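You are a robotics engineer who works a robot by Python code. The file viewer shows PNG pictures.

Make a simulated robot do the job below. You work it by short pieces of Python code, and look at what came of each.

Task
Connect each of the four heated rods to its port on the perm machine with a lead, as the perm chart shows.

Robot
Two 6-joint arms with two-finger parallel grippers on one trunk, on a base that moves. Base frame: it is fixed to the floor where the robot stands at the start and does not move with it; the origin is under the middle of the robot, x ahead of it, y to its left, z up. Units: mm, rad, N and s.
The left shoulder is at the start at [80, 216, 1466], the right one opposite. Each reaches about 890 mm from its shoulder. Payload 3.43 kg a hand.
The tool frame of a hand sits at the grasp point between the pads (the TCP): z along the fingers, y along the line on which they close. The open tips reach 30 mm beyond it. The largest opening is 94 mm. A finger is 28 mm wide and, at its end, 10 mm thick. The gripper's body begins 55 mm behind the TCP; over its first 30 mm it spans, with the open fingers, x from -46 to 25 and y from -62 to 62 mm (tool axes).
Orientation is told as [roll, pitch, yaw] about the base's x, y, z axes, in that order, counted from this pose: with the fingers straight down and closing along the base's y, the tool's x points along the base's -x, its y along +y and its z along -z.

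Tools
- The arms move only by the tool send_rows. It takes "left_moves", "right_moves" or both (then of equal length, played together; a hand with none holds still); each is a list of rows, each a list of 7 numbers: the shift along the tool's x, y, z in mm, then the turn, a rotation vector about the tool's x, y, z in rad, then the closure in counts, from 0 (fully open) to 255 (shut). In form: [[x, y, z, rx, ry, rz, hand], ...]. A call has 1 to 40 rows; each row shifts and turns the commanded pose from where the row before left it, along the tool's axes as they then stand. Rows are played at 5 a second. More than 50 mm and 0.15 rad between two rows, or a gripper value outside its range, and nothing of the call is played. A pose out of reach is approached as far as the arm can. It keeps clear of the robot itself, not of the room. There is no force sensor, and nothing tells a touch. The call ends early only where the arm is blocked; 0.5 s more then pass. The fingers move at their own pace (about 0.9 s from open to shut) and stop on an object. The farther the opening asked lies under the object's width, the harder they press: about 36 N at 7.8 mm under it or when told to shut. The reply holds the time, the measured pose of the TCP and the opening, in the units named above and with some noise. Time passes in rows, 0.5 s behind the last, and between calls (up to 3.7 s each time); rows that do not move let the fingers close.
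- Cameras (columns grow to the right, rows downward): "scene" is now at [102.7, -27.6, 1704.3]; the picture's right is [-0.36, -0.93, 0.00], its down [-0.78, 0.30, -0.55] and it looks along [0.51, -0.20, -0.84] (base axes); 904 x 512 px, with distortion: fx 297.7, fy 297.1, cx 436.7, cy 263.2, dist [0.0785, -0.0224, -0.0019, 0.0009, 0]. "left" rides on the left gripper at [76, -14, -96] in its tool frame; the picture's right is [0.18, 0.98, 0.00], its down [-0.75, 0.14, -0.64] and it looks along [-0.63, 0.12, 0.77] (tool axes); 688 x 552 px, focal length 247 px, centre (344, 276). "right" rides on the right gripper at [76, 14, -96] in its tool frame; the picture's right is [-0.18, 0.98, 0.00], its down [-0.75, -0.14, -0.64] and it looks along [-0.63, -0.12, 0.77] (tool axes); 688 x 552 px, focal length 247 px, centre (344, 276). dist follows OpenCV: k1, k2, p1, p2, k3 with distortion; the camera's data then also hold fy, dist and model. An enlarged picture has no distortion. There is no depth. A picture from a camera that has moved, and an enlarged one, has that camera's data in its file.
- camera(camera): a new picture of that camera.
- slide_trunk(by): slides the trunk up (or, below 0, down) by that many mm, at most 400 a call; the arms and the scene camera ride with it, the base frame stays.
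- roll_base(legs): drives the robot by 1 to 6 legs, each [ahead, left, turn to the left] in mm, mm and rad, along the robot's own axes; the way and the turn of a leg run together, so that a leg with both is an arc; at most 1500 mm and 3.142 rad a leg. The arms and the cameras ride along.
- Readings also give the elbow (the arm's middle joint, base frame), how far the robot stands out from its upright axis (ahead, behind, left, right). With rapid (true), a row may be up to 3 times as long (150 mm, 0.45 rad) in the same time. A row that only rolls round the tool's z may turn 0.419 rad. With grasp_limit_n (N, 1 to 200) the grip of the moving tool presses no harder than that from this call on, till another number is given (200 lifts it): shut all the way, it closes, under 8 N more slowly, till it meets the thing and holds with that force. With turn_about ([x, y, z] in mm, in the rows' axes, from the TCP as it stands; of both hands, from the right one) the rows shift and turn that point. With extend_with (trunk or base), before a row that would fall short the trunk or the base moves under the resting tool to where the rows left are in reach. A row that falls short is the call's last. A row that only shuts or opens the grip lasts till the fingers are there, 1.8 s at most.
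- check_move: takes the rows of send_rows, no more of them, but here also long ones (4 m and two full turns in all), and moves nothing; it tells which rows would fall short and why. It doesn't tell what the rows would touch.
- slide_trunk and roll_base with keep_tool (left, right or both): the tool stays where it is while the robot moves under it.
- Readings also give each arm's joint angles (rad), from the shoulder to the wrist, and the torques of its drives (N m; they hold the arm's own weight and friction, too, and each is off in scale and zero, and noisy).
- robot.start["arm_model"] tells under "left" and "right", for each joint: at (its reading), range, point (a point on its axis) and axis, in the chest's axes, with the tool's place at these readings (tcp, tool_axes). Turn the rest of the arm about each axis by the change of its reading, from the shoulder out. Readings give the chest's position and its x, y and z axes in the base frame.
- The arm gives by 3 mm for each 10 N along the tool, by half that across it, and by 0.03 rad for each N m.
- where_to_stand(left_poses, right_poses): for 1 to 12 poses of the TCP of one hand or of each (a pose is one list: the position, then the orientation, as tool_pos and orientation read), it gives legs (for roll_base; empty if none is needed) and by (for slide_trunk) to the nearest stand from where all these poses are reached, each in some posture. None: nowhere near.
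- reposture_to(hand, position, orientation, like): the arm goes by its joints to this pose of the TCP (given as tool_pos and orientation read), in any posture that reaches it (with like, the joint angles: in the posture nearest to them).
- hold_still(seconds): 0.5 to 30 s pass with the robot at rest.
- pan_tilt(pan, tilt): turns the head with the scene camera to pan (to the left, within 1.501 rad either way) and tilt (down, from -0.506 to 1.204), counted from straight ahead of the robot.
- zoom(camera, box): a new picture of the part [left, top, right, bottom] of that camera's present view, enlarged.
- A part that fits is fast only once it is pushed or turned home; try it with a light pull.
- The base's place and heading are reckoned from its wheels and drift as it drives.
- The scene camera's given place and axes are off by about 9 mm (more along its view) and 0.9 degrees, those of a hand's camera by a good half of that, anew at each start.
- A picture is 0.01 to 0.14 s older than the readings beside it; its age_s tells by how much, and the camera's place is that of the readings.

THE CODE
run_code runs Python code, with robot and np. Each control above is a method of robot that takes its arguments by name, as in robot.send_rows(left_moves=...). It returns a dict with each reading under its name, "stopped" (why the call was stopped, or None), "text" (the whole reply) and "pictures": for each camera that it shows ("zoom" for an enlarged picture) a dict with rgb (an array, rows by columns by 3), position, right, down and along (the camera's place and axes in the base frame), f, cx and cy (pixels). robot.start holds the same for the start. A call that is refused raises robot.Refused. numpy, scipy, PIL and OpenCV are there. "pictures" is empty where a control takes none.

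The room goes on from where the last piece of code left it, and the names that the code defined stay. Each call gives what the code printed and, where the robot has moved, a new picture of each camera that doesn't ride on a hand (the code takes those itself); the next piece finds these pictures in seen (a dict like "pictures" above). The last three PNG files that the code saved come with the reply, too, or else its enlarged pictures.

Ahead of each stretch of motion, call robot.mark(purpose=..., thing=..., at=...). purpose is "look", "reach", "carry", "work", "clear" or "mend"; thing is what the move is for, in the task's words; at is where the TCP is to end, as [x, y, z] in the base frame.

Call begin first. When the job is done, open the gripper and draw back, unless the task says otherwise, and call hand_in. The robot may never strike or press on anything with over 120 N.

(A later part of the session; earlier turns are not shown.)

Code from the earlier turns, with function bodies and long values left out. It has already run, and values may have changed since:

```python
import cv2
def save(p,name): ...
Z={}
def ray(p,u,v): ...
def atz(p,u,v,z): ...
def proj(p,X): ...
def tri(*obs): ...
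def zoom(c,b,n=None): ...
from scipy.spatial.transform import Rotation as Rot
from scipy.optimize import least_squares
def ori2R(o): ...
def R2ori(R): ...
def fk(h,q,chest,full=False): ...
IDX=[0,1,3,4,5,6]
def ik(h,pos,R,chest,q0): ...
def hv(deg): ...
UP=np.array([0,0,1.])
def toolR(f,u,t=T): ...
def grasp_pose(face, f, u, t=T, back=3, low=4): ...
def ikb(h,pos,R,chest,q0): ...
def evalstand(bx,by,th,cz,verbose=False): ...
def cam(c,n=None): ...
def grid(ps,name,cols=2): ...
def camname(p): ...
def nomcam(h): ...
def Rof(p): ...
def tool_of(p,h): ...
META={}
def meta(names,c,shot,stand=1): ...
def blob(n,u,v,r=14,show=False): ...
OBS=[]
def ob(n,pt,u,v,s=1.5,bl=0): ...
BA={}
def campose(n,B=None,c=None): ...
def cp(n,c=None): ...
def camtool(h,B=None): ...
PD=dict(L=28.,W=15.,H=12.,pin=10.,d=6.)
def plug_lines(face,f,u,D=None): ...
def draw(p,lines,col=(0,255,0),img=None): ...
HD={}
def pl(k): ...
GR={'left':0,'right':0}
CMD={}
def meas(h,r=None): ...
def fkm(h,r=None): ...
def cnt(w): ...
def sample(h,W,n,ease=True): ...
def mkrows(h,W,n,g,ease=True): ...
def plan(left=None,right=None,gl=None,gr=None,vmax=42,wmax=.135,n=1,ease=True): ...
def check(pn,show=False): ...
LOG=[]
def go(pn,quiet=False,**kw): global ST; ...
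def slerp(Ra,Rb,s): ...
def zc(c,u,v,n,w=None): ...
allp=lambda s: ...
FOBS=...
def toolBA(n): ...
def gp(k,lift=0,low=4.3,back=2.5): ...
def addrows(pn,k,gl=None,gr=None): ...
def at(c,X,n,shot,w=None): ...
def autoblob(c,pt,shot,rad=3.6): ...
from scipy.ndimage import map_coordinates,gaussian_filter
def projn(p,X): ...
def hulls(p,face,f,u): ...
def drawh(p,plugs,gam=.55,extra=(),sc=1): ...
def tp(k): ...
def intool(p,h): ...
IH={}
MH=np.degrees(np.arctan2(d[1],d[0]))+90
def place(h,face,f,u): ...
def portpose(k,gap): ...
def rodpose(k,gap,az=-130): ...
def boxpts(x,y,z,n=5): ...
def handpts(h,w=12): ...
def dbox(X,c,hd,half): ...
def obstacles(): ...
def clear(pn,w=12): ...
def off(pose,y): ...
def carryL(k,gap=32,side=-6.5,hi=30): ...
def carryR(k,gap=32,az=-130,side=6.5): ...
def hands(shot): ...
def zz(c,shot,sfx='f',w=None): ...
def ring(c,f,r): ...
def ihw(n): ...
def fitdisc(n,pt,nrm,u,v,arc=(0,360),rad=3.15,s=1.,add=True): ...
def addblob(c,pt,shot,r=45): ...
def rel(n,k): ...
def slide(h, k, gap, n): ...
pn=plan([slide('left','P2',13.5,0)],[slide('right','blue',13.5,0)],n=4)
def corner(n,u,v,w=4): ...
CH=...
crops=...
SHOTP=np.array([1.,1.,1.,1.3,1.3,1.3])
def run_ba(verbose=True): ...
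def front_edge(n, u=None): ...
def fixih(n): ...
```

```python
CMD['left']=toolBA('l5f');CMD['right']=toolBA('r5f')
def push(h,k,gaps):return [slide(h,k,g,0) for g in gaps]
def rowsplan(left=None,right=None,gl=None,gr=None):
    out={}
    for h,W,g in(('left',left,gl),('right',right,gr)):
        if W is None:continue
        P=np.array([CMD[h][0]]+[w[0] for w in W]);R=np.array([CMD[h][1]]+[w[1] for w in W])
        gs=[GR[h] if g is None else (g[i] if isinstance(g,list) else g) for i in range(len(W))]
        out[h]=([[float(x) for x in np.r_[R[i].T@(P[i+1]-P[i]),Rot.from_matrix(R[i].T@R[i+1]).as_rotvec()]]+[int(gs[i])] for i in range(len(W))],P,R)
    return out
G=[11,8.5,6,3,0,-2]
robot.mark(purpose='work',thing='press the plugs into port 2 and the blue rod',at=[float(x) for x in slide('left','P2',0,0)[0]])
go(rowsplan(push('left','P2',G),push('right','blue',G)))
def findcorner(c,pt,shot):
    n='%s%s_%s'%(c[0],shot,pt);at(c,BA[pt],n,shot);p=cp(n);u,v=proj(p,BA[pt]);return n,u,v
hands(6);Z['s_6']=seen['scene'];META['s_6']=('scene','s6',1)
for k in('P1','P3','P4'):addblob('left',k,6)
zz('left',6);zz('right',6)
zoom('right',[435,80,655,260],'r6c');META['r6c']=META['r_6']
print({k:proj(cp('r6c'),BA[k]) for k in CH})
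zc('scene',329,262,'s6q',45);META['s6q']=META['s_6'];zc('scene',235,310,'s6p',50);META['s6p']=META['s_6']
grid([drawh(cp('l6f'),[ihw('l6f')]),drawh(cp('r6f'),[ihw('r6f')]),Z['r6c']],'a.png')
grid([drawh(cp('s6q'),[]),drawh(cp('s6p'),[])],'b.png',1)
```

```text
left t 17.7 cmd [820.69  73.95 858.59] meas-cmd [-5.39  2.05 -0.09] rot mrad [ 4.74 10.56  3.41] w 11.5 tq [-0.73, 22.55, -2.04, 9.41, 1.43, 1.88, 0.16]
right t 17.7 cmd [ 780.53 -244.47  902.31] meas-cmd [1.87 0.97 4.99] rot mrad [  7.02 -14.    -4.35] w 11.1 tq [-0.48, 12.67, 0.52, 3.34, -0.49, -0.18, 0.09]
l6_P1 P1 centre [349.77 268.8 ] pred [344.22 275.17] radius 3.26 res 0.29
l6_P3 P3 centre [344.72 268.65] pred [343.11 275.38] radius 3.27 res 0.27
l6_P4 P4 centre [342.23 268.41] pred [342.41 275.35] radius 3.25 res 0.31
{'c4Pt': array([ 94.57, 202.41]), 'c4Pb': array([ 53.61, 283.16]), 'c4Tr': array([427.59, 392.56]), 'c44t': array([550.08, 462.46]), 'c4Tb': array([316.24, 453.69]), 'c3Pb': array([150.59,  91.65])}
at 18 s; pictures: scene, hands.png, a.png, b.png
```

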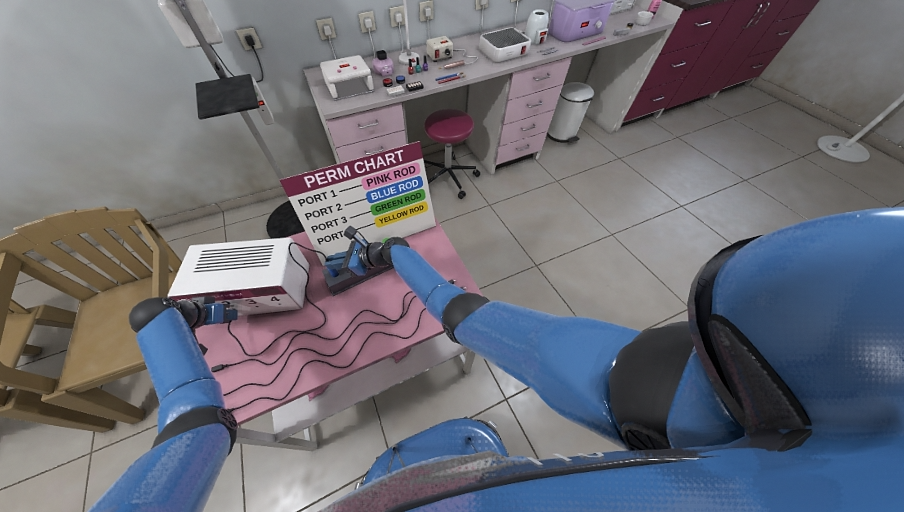

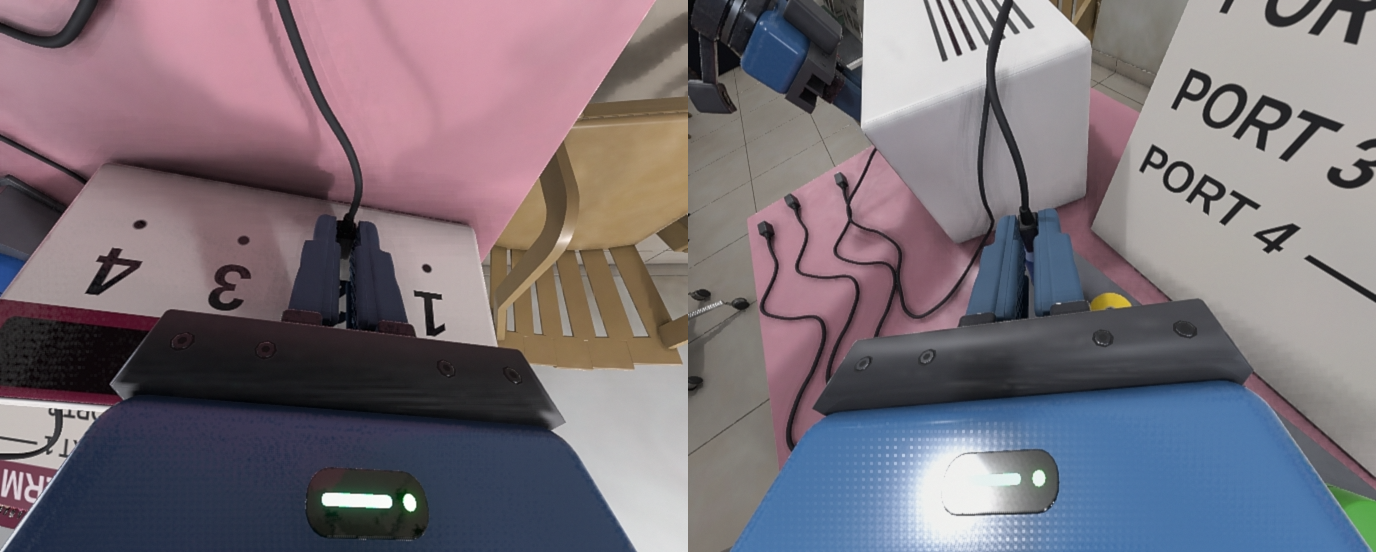

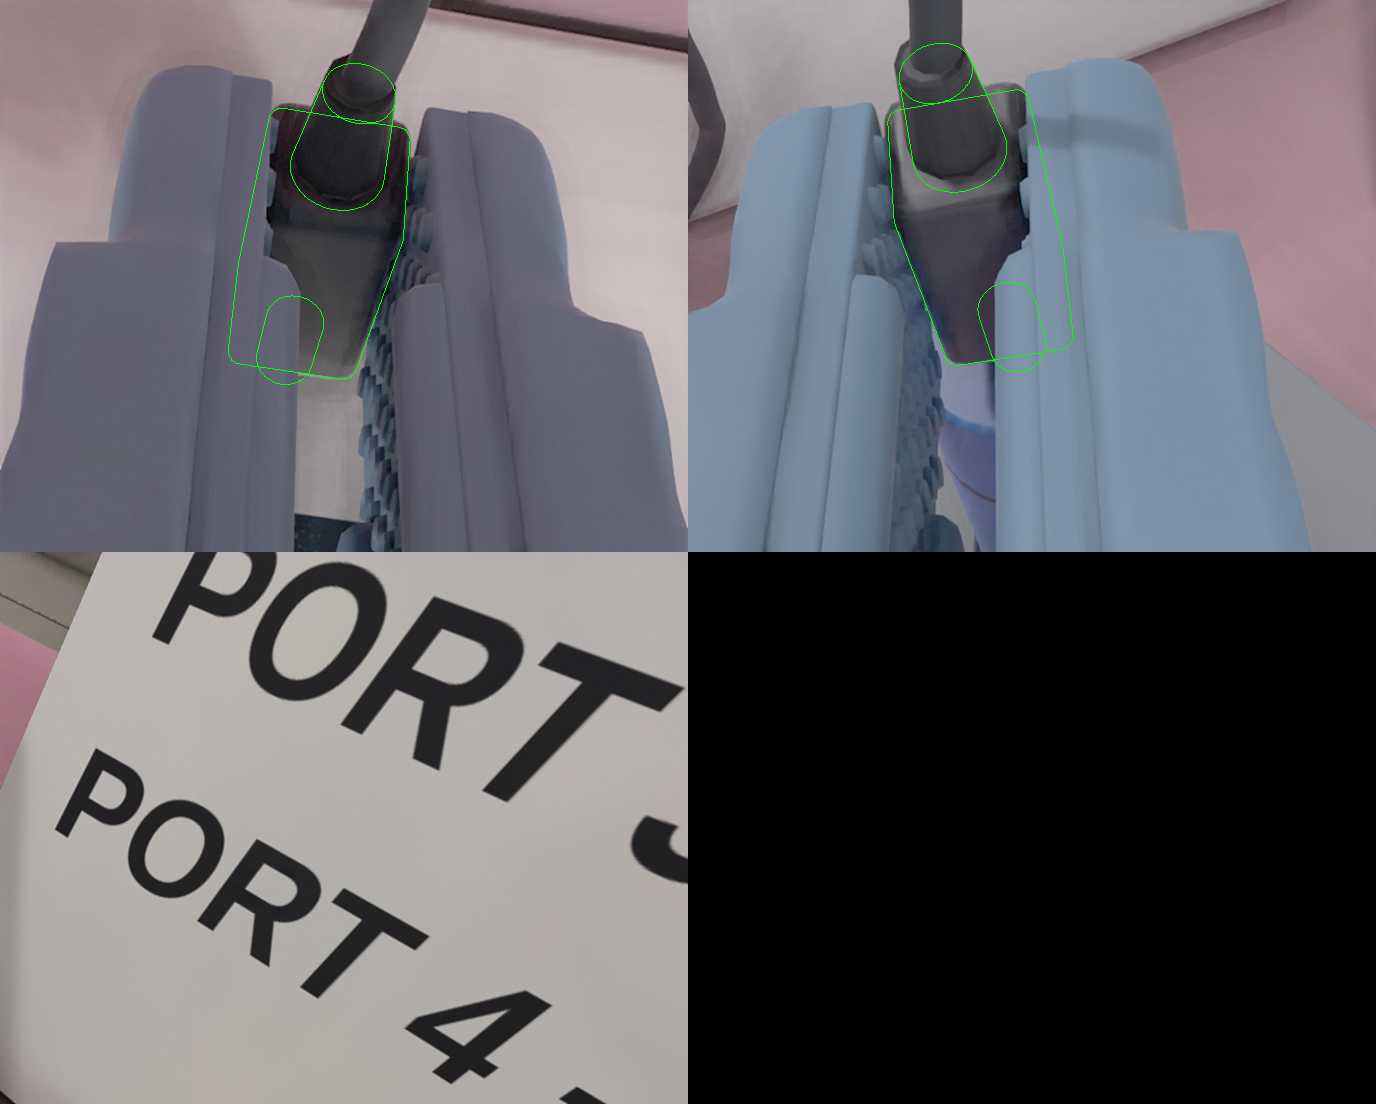

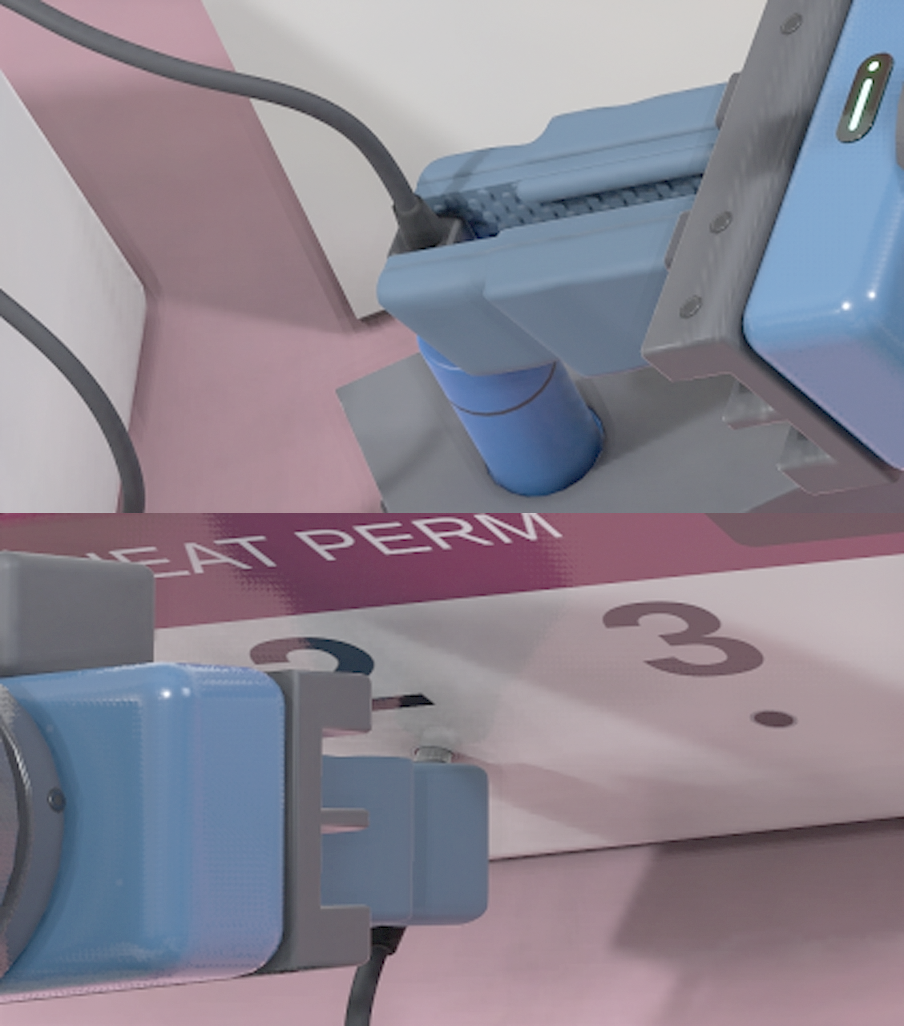

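```python
def addcorners(n,keys=None,sr=16):
    p=cp(n);g=cv2.cvtColor(p['rgb'],cv2.COLOR_RGB2GRAY).astype(np.float32);Hs=cv2.cornerMinEigenVal(cv2.GaussianBlur(g,(0,0),1.),5);out=[]
    pr={k:proj(p,BA[k]) for k in(keys or CH)};pr={k:x for k,x in pr.items() if sr+6<x[0]<g.shape[1]-sr-6 and sr+6<x[1]<g.shape[0]-sr-6}
    Hd=cv2.GaussianBlur(np.sqrt(np.maximum(Hs,0)),(0,0),1.5)
    acc=sum(Hd[int(x[1])-sr:int(x[1])+sr+1,int(x[0])-sr:int(x[0])+sr+1] for x in pr.values());j,i=np.unravel_index(np.argmax(acc),acc.shape)
    for k,x in pr.items():
        c=corner(n,x[0]+i-sr,x[1]+j-sr,6);c=corner(n,*c,4);out.append((k,np.array(c)-x));OBS.append((n,k,c[0],c[1],.7))
    print(out)
addcorners('r6c');run_ba(0);rel('l6f','P2');rel('r6f','blue')
def jac(h,r):
    q=np.array(r[h+'_joint angles']);Rc=np.array(r['chest axes']).T;J=[]
    def face(q):p,R=fk(h,q,np.zeros(3));return Rc@(p+R@IH[h][0])
    for i in IDX:d=np.zeros(7);d[i]=1e-4;J.append((face(q+d)-face(q-d))/2e-4/1000)
    return np.array(J)
def force(h,r,r0):
    dt=(np.array(r[h+'_joint torques'])-r0[h+'_joint torques'])[IDX];J=jac(h,r);F=np.linalg.lstsq(J,dt,rcond=None)[0];return F,dt-J@F
print(force('left',LOG[-1],LOG[-2]),hv(MH));print(force('right',LOG[-1],LOG[-2]))
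```

```text
[('c4Pt', array([ 1.44, -6.28])), ('c4Pb', array([ 1.29, -5.81])), ('c4Tr', array([ 1.81, -8.24])), ('c44t', array([ 2.04, -8.84])), ('c4Tb', array([ 1.56, -7.23])), ('c3Pb', array([ 1.43, -6.8 ]))]
rms 0.31 []
l6f P2 target in plug frame (f,s,u) [ 4.77  0.1  -0.17] axis err mrad (s,u) [-1.79 16.81]
r6f blue target in plug frame (f,s,u) [4.96 0.04 0.53] axis err mrad (s,u) [-4.61 16.63]
(array([13.56, -4.27, -3.34]), array([ 0.02,  0.7 , -0.92, -0.03, -0.67,  0.01])) [ 0.9  -0.44  0.  ]
(array([-1.68, -0.41, -7.05]), array([-0.04, -0.09,  0.19, -0.17,  0.08,  0.07]))
at 18 s; pictures: none, as the robot has not moved
```

```python
FW={'left':hv(MH),'right':-UP}
def along(h,ds,rot=0):
    p,R=CMD[h];F,f,u=IH[h];s=R@np.cross(u,f);W=[]
    for d in ds:
        Rr=Rot.from_rotvec(-s*rot*d/max(np.abs(ds))).as_matrix()@R;W.append((p+R@F+d*FW[h]-Rr@F,Rr))
    return W
go(rowsplan(along('left',[2.5,5,7,9],.012),along('right',[2.5,5,7,9],.012)))
def after(shot,pk,rk,others):
    hands(shot);Z['s_%s'%shot]=seen['scene'] if False else cam('scene');META['s_%s'%shot]=('scene','s%s'%shot,1)
    for k in others:addblob('left',k,shot)
    a=zz('left',shot);b=zz('right',shot)
    n='r%sc'%shot;META[n]=META['r_%s'%shot];uv=np.array([proj(cp('r_%s'%shot),BA[k]) for k in CH]);c=(uv.min(0)+uv.max(0))/2;zc('right',c[0],c[1],n,max(np.ptp(uv[:,0])+40,(np.ptp(uv[:,1])+40)*1.25));addcorners(n)
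    run_ba(0);rel(a,pk);rel(b,rk)
    print(front_edge(a),front_edge(b))
    at('scene',BA[rk]+[0,0,10],'s%sq'%shot,shot,45);at('scene',BA[pk],'s%sp'%shot,shot,50)
    grid([drawh(cp(a),[ihw(a)]),drawh(cp(b),[ihw(b)])],'a.png');grid([drawh(cp('s%sq'%shot),[]),drawh(cp('s%sp'%shot),[])],'b.png',1)
def sproj(n,X):
    p=cp(n);d=np.array(X)-p['position'];x=np.array([[d@p['right'],d@p['down'],d@p['along']]])
    if p.get('dist') is None:return proj(p,X)
    return cv2.projectPoints(x,np.zeros(3),np.zeros(3),np.array([[p['f'],0,p['cx']],[0,p['fy'],p['cy']],[0,0,1]]),np.array(p['dist']))[0][0,0]
def at(c,X,n,shot,w=None):
    full='%s_%s'%(c[0],shot)
    if full not in Z: cam(c,full);META[full]=(c,c[0]+str(shot),1)
    u,v=sproj(full,X);p=zc(c,u,v,n,w);META[n]=META[full];return p
after(7,'P2','blue',['P1','P3','P4'])
print(force('left',LOG[-1],LOG[-3]),force('right',LOG[-1],LOG[-3]))
```

```text
left t 19.1 cmd [828.44  70.1  858.24] meas-cmd [-9.84  4.6   0.66] rot mrad [11.5  13.91  2.47] w 11.5 tq [-3.07, 26.87, -1.89, 11.61, 2.58, 3.41, 0.16]
right t 19.1 cmd [ 780.75 -244.21  893.66] meas-cmd [-0.35  0.41 10.24] rot mrad [ 11.81 -19.19  -5.12] w 11.1 tq [-1.63, 8.7, 0.13, 0.19, -1.2, -0.42, 0.1]
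l7_P1 P1 centre [332.83 271.87] pred [343.84 276.13] radius 3.23 res 0.28
l7_P3 P3 centre [338.51 272.1 ] pred [344.15 276.1 ] radius 3.25 res 0.29
l7_P4 P4 centre [342.48 272.27] pred [344.33 276.07] radius 3.23 res 0.39
[('c4Pt', array([ 1.16, -6.3 ])), ('c4Pb', array([ 0.99, -5.67])), ('c4Tr', array([ 1.21, -7.67])), ('c44t', array([ 1.22, -8.27])), ('c4Tb', array([ 1.  , -6.76])), ('c3Pb', array([ 1.16, -6.78]))]
rms 0.3 []
l7f P2 target in plug frame (f,s,u) [0.61 0.09 0.  ] axis err mrad (s,u) [-1.88 10.46]
r7f blue target in plug frame (f,s,u) [0.17 0.88 0.65] axis err mrad (s,u) [-6.45 12.03]
(np.float64(376.49036592784825), np.float64(374.77297397396046)) (np.float64(383.6303437294293), np.float64(361.3318477304664))
(array([21.12, -7.6 , -2.57]), array([ 0.06,  0.69, -0.94,  0.09, -0.61,  0.  ])) (array([ -0.44,   1.74, -14.21]), array([ 0.02,  0.09, -0.13,  0.01, -0.09,  0.07]))
at 19 s; pictures: scene, hands.png, a.png, b.png
```

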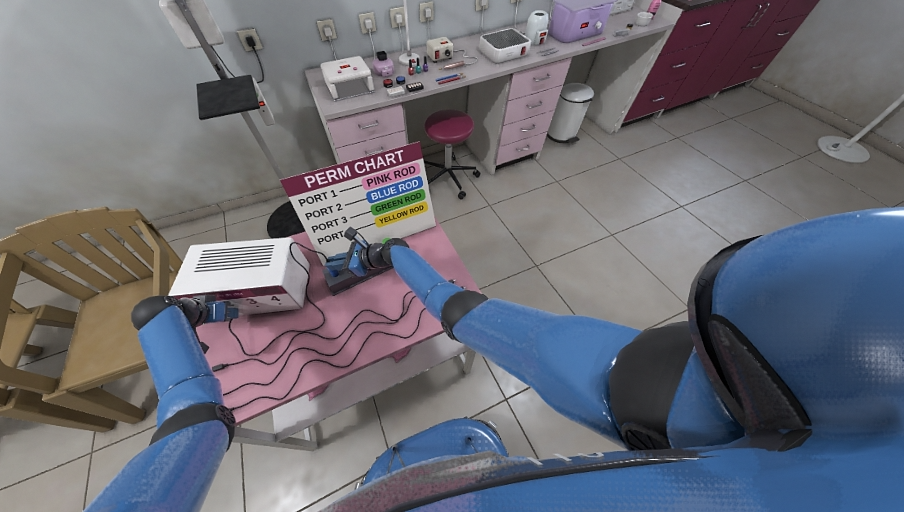

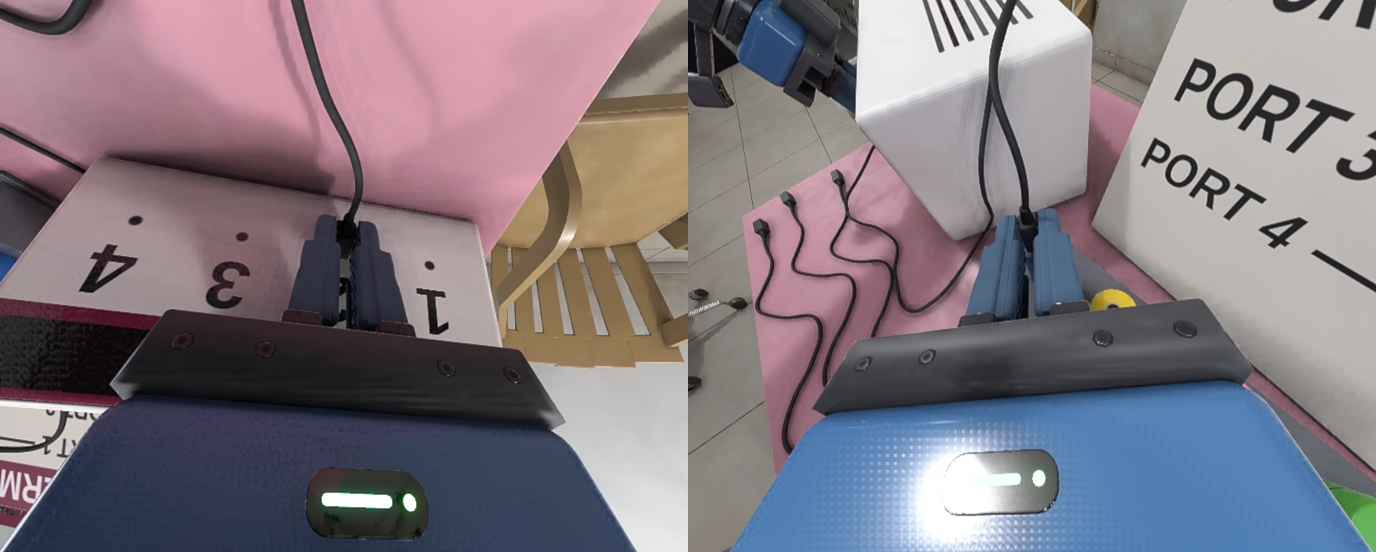

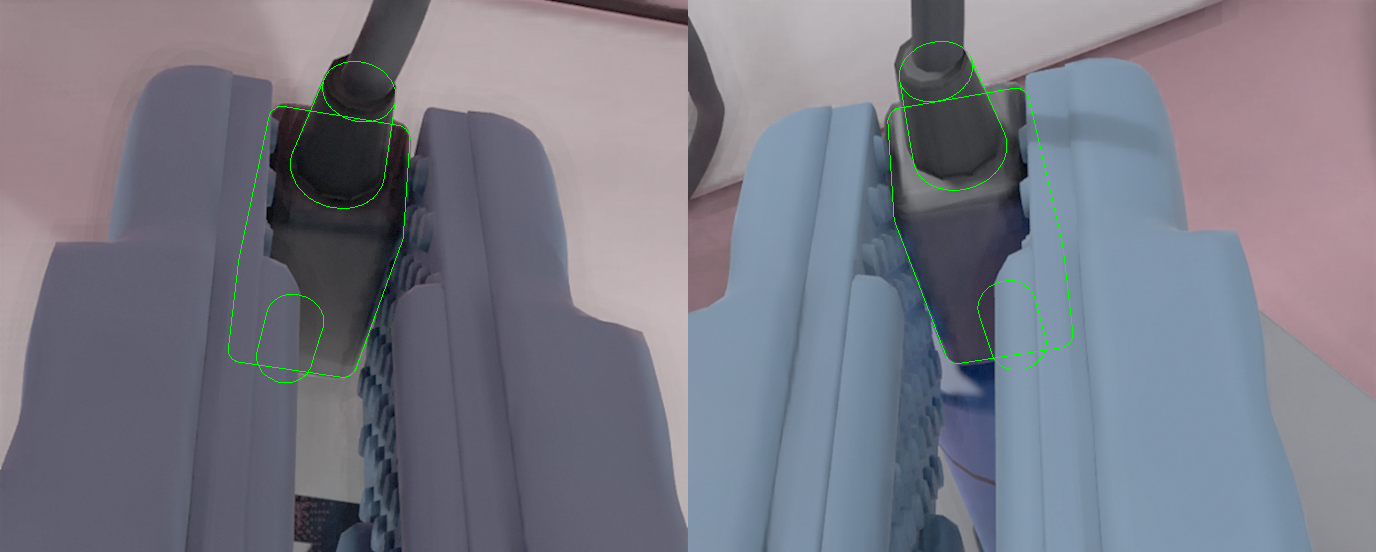

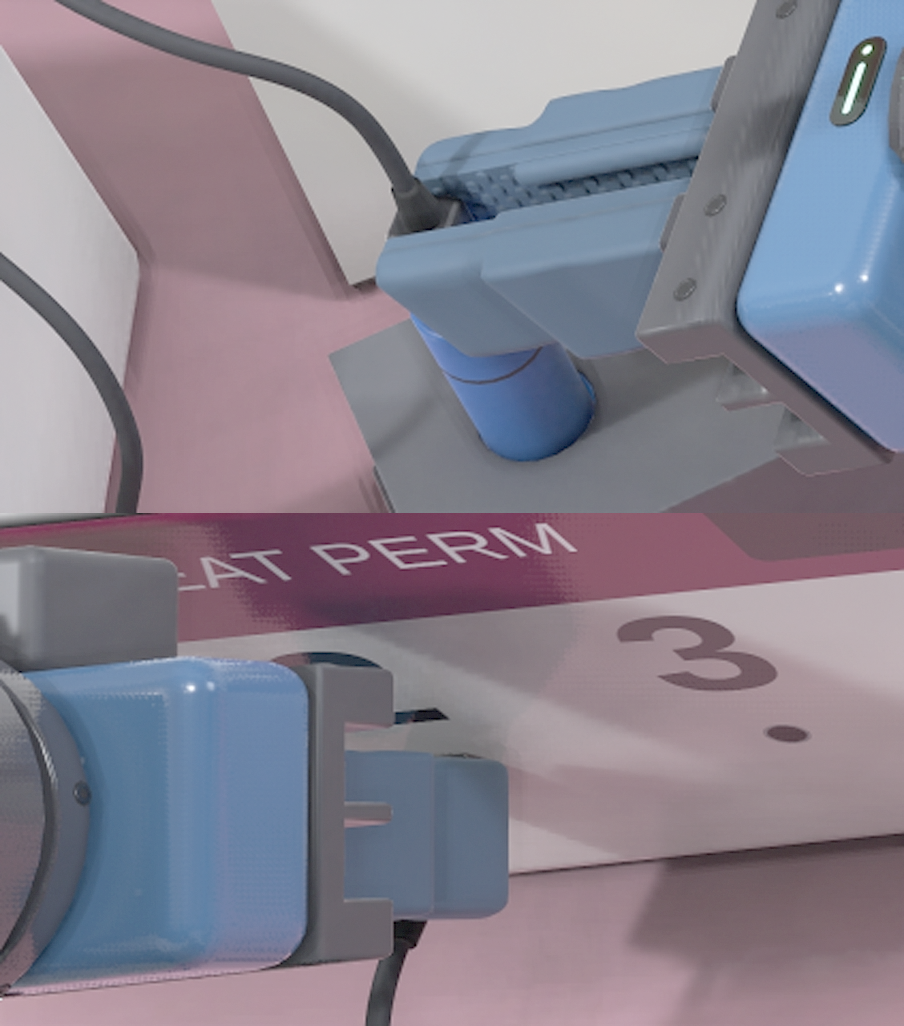

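```python
def seq(h,steps):
    # steps: (distance along the axis, nose-up turn) from the present command
    p,R=CMD[h];F,f,u=IH[h];s=R@np.cross(u,f);W=[]
    for d,a in steps:
        Rr=Rot.from_rotvec(-s*a).as_matrix()@R;W.append((p+R@F+d*FW[h]-Rr@F,Rr))
    return W
S=[(2,.002),(3,.003),(3,.003),(-3,-.003),(-9,-.009),(-13.5,-.012)]
robot.mark(purpose='work',thing='seat the first lead and check it with a light pull',at=[float(x) for x in seq('left',S)[-1][0]])
go(rowsplan(seq('left',S),seq('right',S)))
after(8,'P2','blue',['P1','P3','P4'])
print(force('left',LOG[-1],LOG[-4]),force('right',LOG[-1],LOG[-4]))
print(BA['shot_l7'],BA['shot_l8'],BA['shot_r7'],BA['shot_r8'])
```

```text
left t 21.3 cmd [816.66  75.96 858.59] meas-cmd [ 1.54 -1.16 -0.09] rot mrad [ 0.47 -6.29  1.09] w 11.5 tq [2.96, 16.83, -2.12, 6.85, 0.1, -0.37, 0.11]
right t 21.3 cmd [ 780.53 -244.47  906.81] meas-cmd [ 1.57  0.57 -0.61] rot mrad [-2.04  3.25 -5.97] w 11.1 tq [-1.22, 17.81, 0.34, 7.1, 0.71, 0.01, 0.11]
l8_P1 P1 centre [344.68 280.3 ] pred [343.83 276.17] radius 3.26 res 0.27
l8_P3 P3 centre [343.95 280.29] pred [344.05 276.3 ] radius 3.27 res 0.21
l8_P4 P4 centre [343.09 279.65] pred [344.36 275.87] radius 3.26 res 0.32
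[('c4Pt', array([-3.36, -5.41])), ('c4Pb', array([-3.26, -5.01])), ('c4Tr', array([-4.94, -6.22])), ('c44t', array([-5.58, -6.45])), ('c4Tb', array([-4.49, -5.55])), ('c3Pb', array([-3.71, -5.87]))]
rms 0.3 []
l8f P2 target in plug frame (f,s,u) [0.59 0.07 0.12] axis err mrad (s,u) [-2.1  -1.27]
r8f blue target in plug frame (f,s,u) [ 1.9  -0.36  1.  ] axis err mrad (s,u) [2.82 1.06]
(np.float64(376.53734688932974), np.float64(374.36686655709104)) (np.float64(384.2002356036952), np.float64(360.82792323788493))
(array([ 1.33,  0.71, -2.39]), array([ 0.07,  0.67, -0.88,  0.13, -0.66, -0.03])) (array([-1.19,  0.76,  0.51]), array([-0.1 , -0.27,  0.48, -0.25,  0.29,  0.08]))
[-0.09  0.98  0.8  -0.12 -0.06  0.15] [-0.03 -0.06 -0.39 -0.05  0.12  0.19] [-0.87 -0.36 -0.31  0.02  0.26 -0.12] [-0.22 -0.99 -0.37 -0.78  0.17  0.24]
at 21 s; pictures: scene, hands.png, a.png, b.png
```

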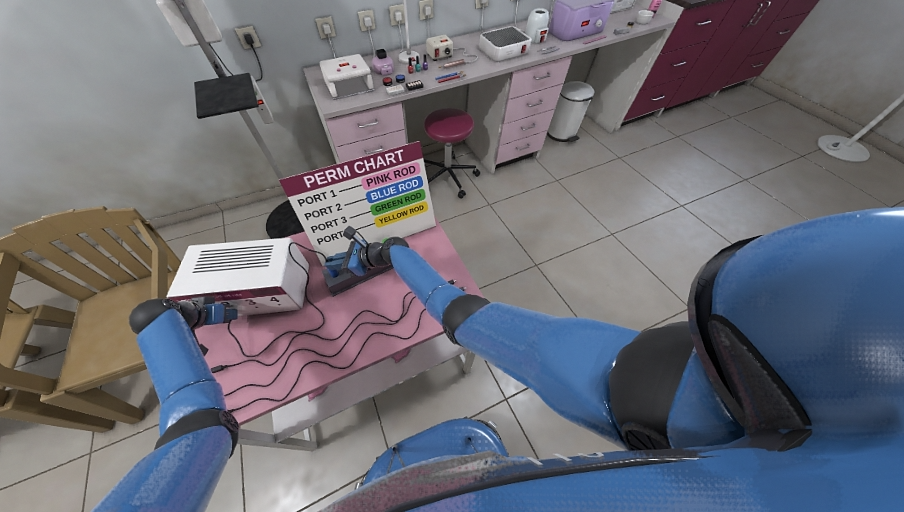

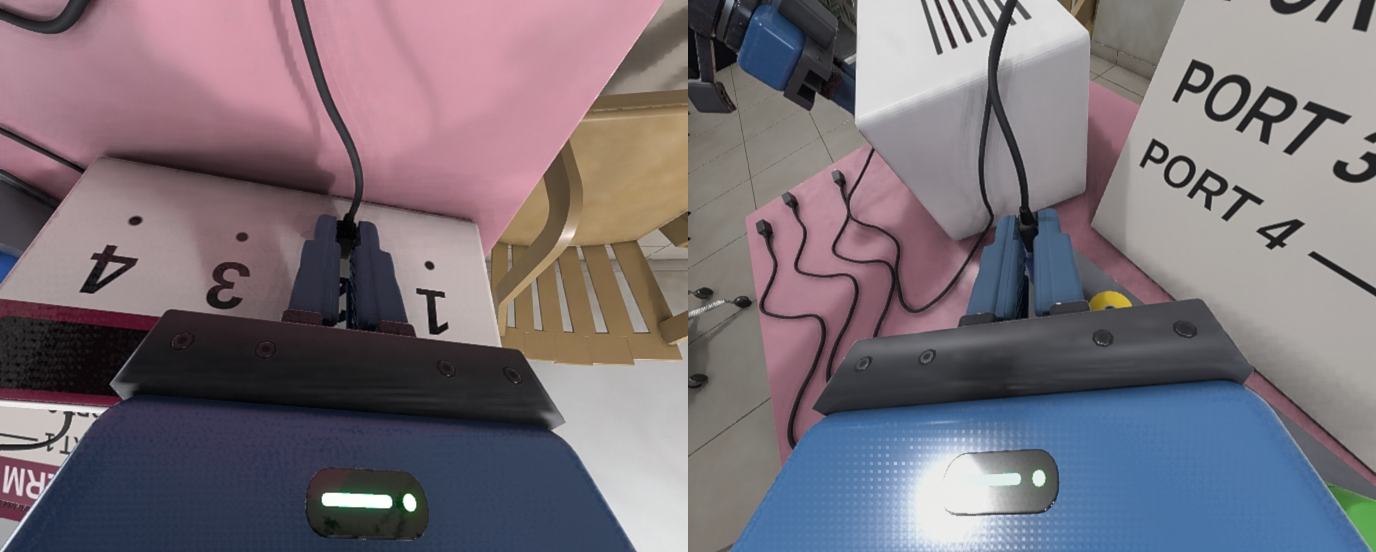

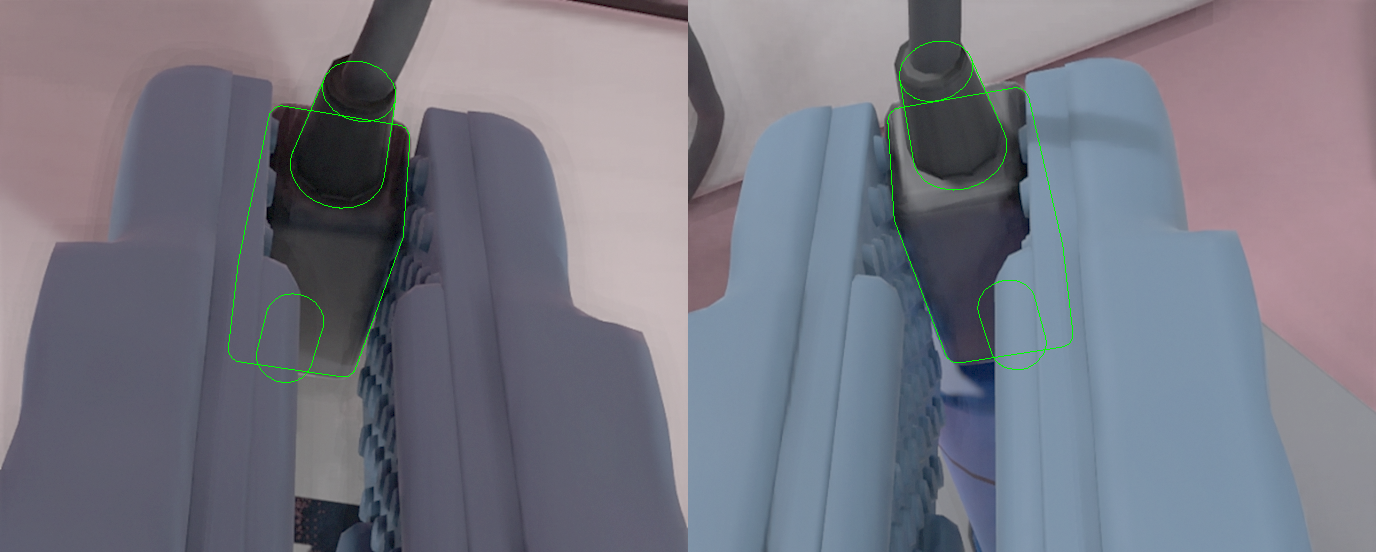

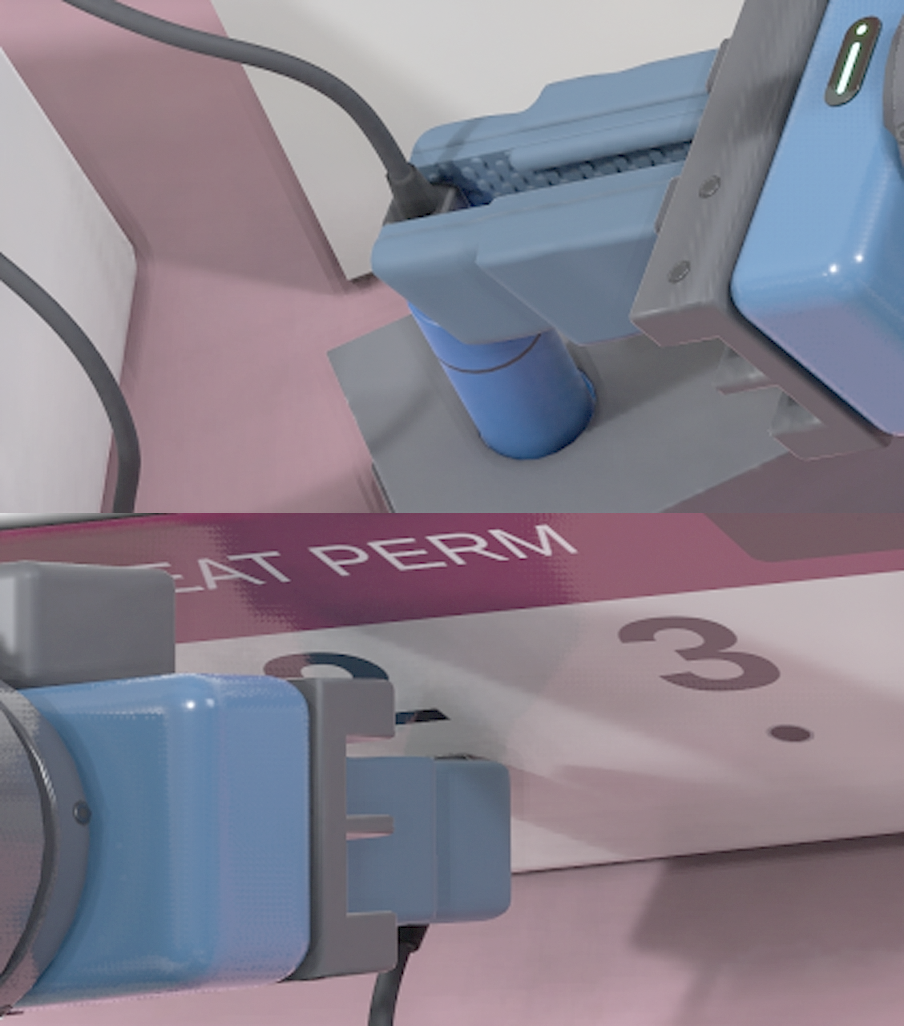

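```python
def release(w=28):
    S=[(2.2,0),(2.2,0)];go(rowsplan(seq('left',[(2.,0)]*2),seq('right',S),gl=[255,cnt(w)],gr=[255,cnt(w)]))
def toL(k,lift=45):
    p0,R0_=CMD['left'];p1,R1=gp(k,lift);a=p0-40*R0_[:,2];m=(a+p1)/2;m[2]=max(a[2],p1[2])+12
    return [(a,R0_),(m,slerp(R0_,R1,.55)),(p1,R1)]
def toR(k,lift=45):
    p0,R0_=CMD['right'];p1,R1=gp(k,lift);a=p0-45*R0_[:,2];m=.5*a+.5*p1+[-15,0,0];m[2]=a[2]+5
    return [(a,R0_),(m,slerp(R0_,R1,.5)),(p1,R1)]
pn=plan(toL('L3'),toR('R2'),cnt(28),cnt(28),vmax=40,wmax=.135);check(pn);clear(pn,28)
print(pn['right'][1][:8],pn['left'][1][:8])
```

```text
left 24 rows, margin 0.42 max dq 0.14 min z 858.6
right 24 rows, margin 0.24 max dq 0.11 min z 860.4
every row is in reach
left {('fing', 'mach'): (6, 0), ('body', 'mach'): (12, 0), ('upper', 'mach'): (32, 0)}
right {('fing', 'rods'): (5, 0), ('body', 'rods'): (12, 0), ('upper', 'rods'): (26, 0)}
[[ 780.53 -244.47  906.81]
 [ 777.79 -247.73  909.17]
 [ 771.15 -255.64  915.19]
 [ 760.85 -267.98  923.28]
 [ 750.01 -281.12  926.18]
 [ 739.36 -293.85  927.23]
 [ 728.81 -306.29  928.13]
 [ 718.4  -318.5   928.87]] [[816.66  75.96 858.59]
 [814.79  76.9  864.02]
 [810.26  79.18 878.04]
 [803.13  82.79 893.94]
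 [795.35  86.75 897.04]
 [787.72  90.65 899.28]
 [780.21  94.51 901.18]
 [772.75  98.34 902.76]]
at 21 s; pictures: scene
```

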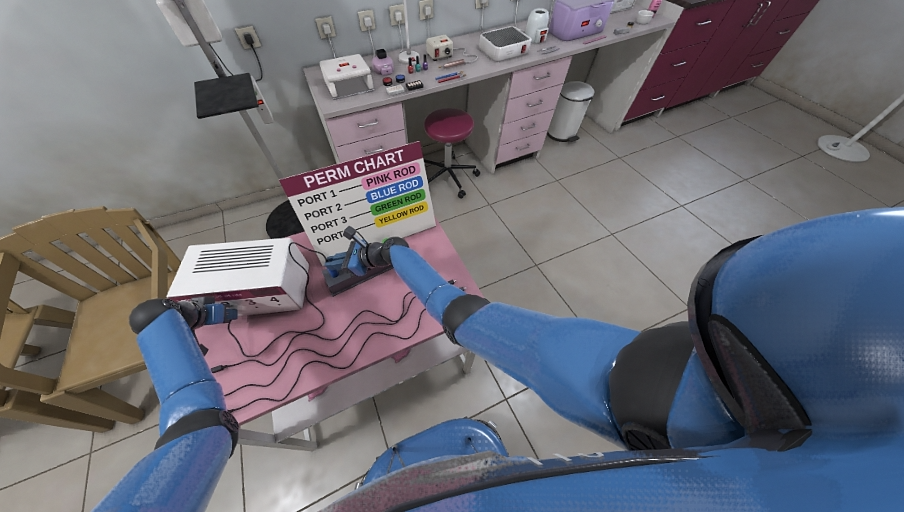

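```python
def letgo(thing,dl=2.,dr=2.2,w=28,bl=42,br=48):
    WL=seq('left',[(dl,0)]*2);WR=seq('right',[(dr,0)]*2)
    for W,b in((WL,bl),(WR,br)):
        p,R=W[-1];W+=[(p-b*s*R[:,2],R) for s in(.15,.45,.8,1)]
    robot.mark(purpose='clear',thing=thing,at=[float(x) for x in WL[-1][0]])
    go(rowsplan(WL,WR,gl=[255]+[cnt(w)]*5,gr=[255]+[cnt(w)]*5))
def toL(k,lift=45):
    p0,R0_=CMD['left'];p1,R1=gp(k,lift);m=(p0+p1)/2;m[2]=max(p0[2],p1[2])+3
    return [(m,slerp(R0_,R1,.5)),(p1,R1)]
def toR(k,lift=45):
    p0,R0_=CMD['right'];p1,R1=gp(k,lift);m=.5*p0+.5*p1+[-15,0,0];m[2]=p0[2]
    return [(m,slerp(R0_,R1,.5)),(p1,R1)]
letgo('plugs in port 2 and the blue rod')
hands(9);a=zc('left',345,200,'l9a',160);b=zc('right',345,200,'r9a',160);grid([a,b],'a.png')
pn=plan(toL('L3'),toR('R2'),vmax=40,wmax=.135);check(pn);clear(pn,28)
```

```text
left t 23.8 cmd [802.77  82.99 896.74] meas-cmd [-0.17 -1.19 -0.74] rot mrad [ 2.25 -2.71  1.08] w 27.8 tq [2.12, 17.95, -1.9, 8.2, 0.28, 0.22, 0.16]
right t 23.8 cmd [ 752.63 -277.92  924.76] meas-cmd [ 0.07  1.62 -0.76] rot mrad [-2.04  3.25 -3.97] w 28.2 tq [-0.2, 16.07, 0.23, 6.42, 0.81, 0.15, 0.03]
left 18 rows, margin 0.42 max dq 0.14 min z 860.4
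right 18 rows, margin 0.26 max dq 0.12 min z 860.4
every row is in reach
left {('fing', 'mach'): (21, 0)}
right {('fing', 'rods'): (23, 0)}
at 24 s; pictures: scene, hands.png, a.png
```

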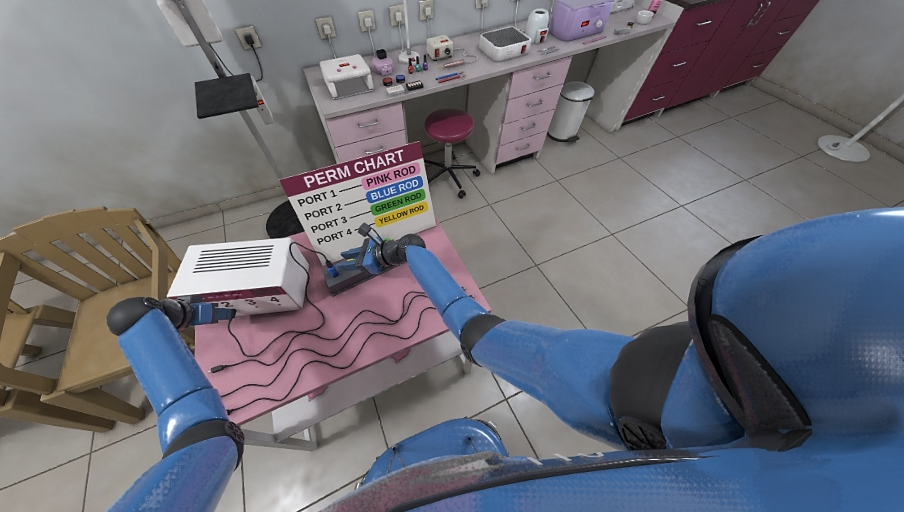

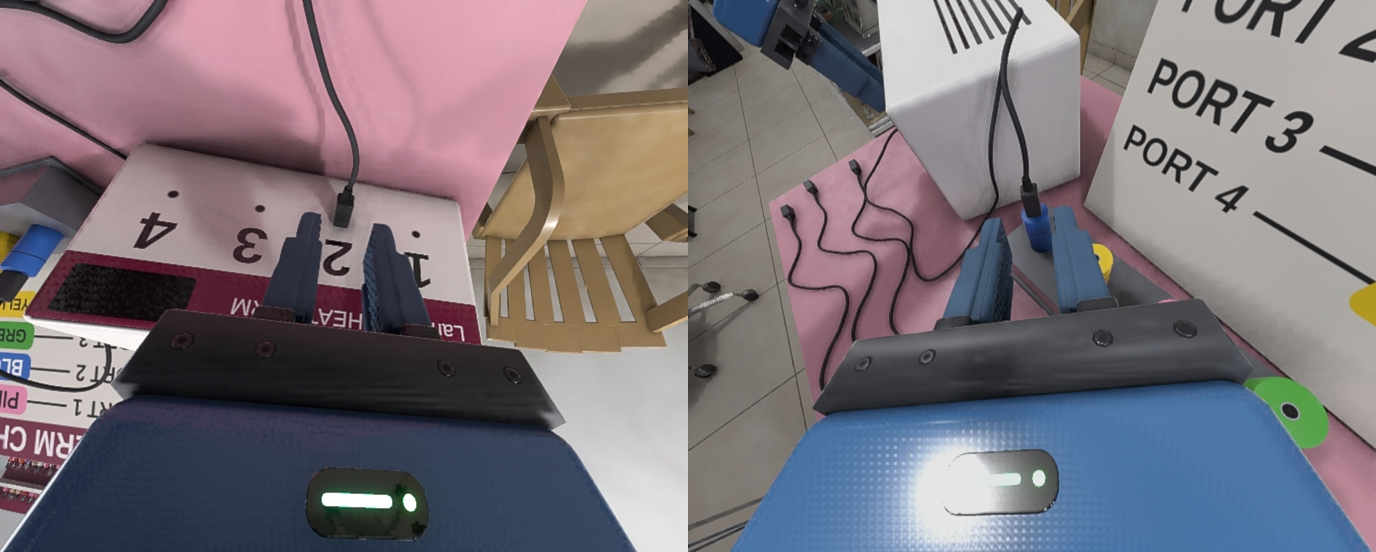

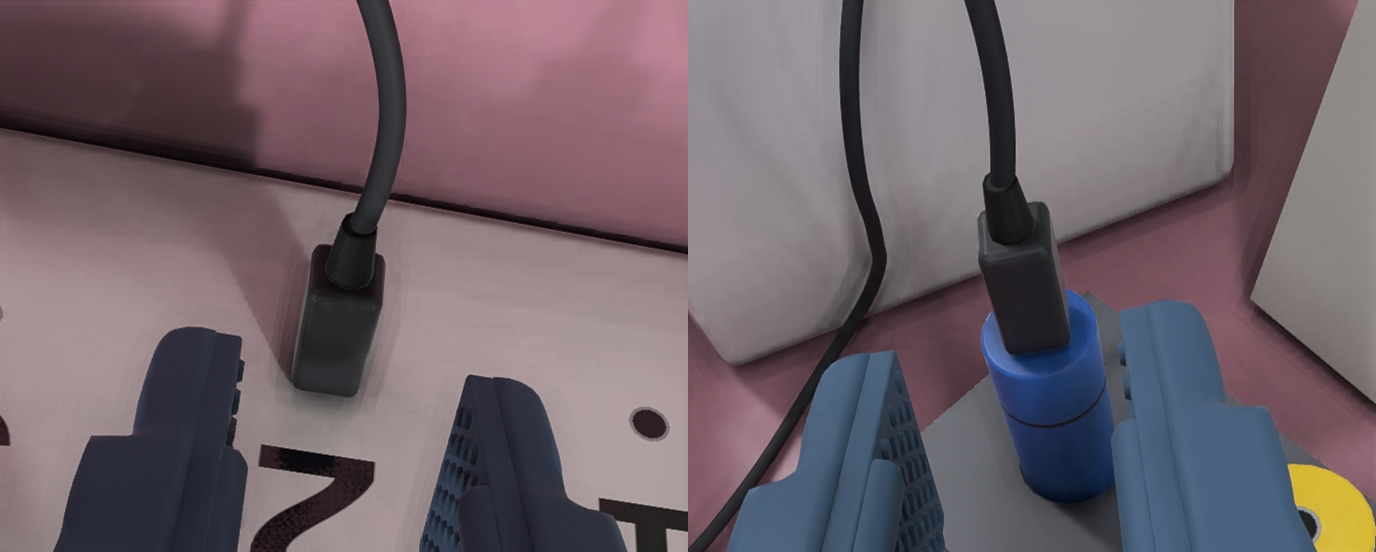

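```python
def chartobs(shot):
    n='r%sc'%shot;META[n]=META['r_%s'%shot];uv=np.array([proj(cp('r_%s'%shot),BA[k]) for k in CH]);c=(uv.min(0)+uv.max(0))/2;zc('right',c[0],c[1],n,min(400,max(np.ptp(uv[:,0])+40,(np.ptp(uv[:,1])+40)*1.25)));addcorners(n)
chartobs(9);addblob('right','green',9,80)
for k in('P1','P3','P4'):addblob('left',k,9)
run_ba(1)
robot.mark(purpose='reach',thing='both plugs of the second lead',at=[float(x) for x in gp('L3')[0]])
go(pn);hands(10)
def pview(shot,kl,kr):
    a='l%sa'%shot;b='r%sa'%shot;at('left',BA[kl]-20*hv(HD[kl]),a,shot,100);at('right',BA[kr]-20*hv(HD[kr]),b,shot,100)
    grid([drawh(cp(a),[tp(kl)]),drawh(cp(b),[tp(kr)])],'a.png')
pview(10,'L3','R2')
```

```text
[('c4Pt', array([ 3.84, -6.52])), ('c4Pb', array([ 3.46, -5.55])), ('c4Tr', array([ 6.81, -6.33])), ('c44t', array([ 7.87, -6.19])), ('c4Tb', array([ 5.57, -5.32])), ('c3Pb', array([ 4.54, -7.85]))]
r9_green green centre [370.26 274.55] pred [343.71 275.55] radius 3.31 res 0.47
l9_P1 P1 centre [343.62 274.99] pred [343.82 276.06] radius 3.24 res 0.23
l9_P3 P3 centre [342.9  275.16] pred [344.08 276.27] radius 3.24 res 0.23
l9_P4 P4 centre [342.16 274.85] pred [344.22 276.23] radius 3.25 res 0.28
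cam_left [ 0.95  1.32  0.76  8.82 -7.08  4.27] +- [0.26 0.47 0.49 2.19 1.57 0.86]
cam_right [ 0.85  2.85  0.49 -4.   -2.4   0.15] +- [0.32 0.49 0.53 2.01 1.85 1.21]
cam_scene [ 0.36 -3.27 10.96  9.95 -7.2   9.85] +- [2.   2.44 1.36 2.4  1.98 1.25]
P1 [871.89 117.65 830.37] +- [0.46 0.37 0.5 ]
P4 [789.54 -48.71 830.34] +- [0.42 0.35 0.51]
green [ 792.14 -407.67  876.89] +- [0.6  0.49 0.66]
blue [ 799.49 -221.84  876.88] +- [0.48 0.39 0.62]
rms 0.3 []
left t 27.9 cmd [641.91 165.73 860.41] meas-cmd [-0.91 -0.63  0.49] rot mrad [ 0.66 -0.07  0.19] w 27.8 tq [3.09, 12.15, -2.24, 8.79, -0.37, 0.09, 0.11]
right t 27.9 cmd [ 600.44 -505.76  860.41] meas-cmd [-0.24 -0.34 -1.31] rot mrad [ 0.33 -0.05  1.73] w 28.2 tq [0.19, 13.42, 0.06, 6.97, -0.5, -0.11, 0.02]
at 28 s; pictures: scene, hands.png, a.png
```

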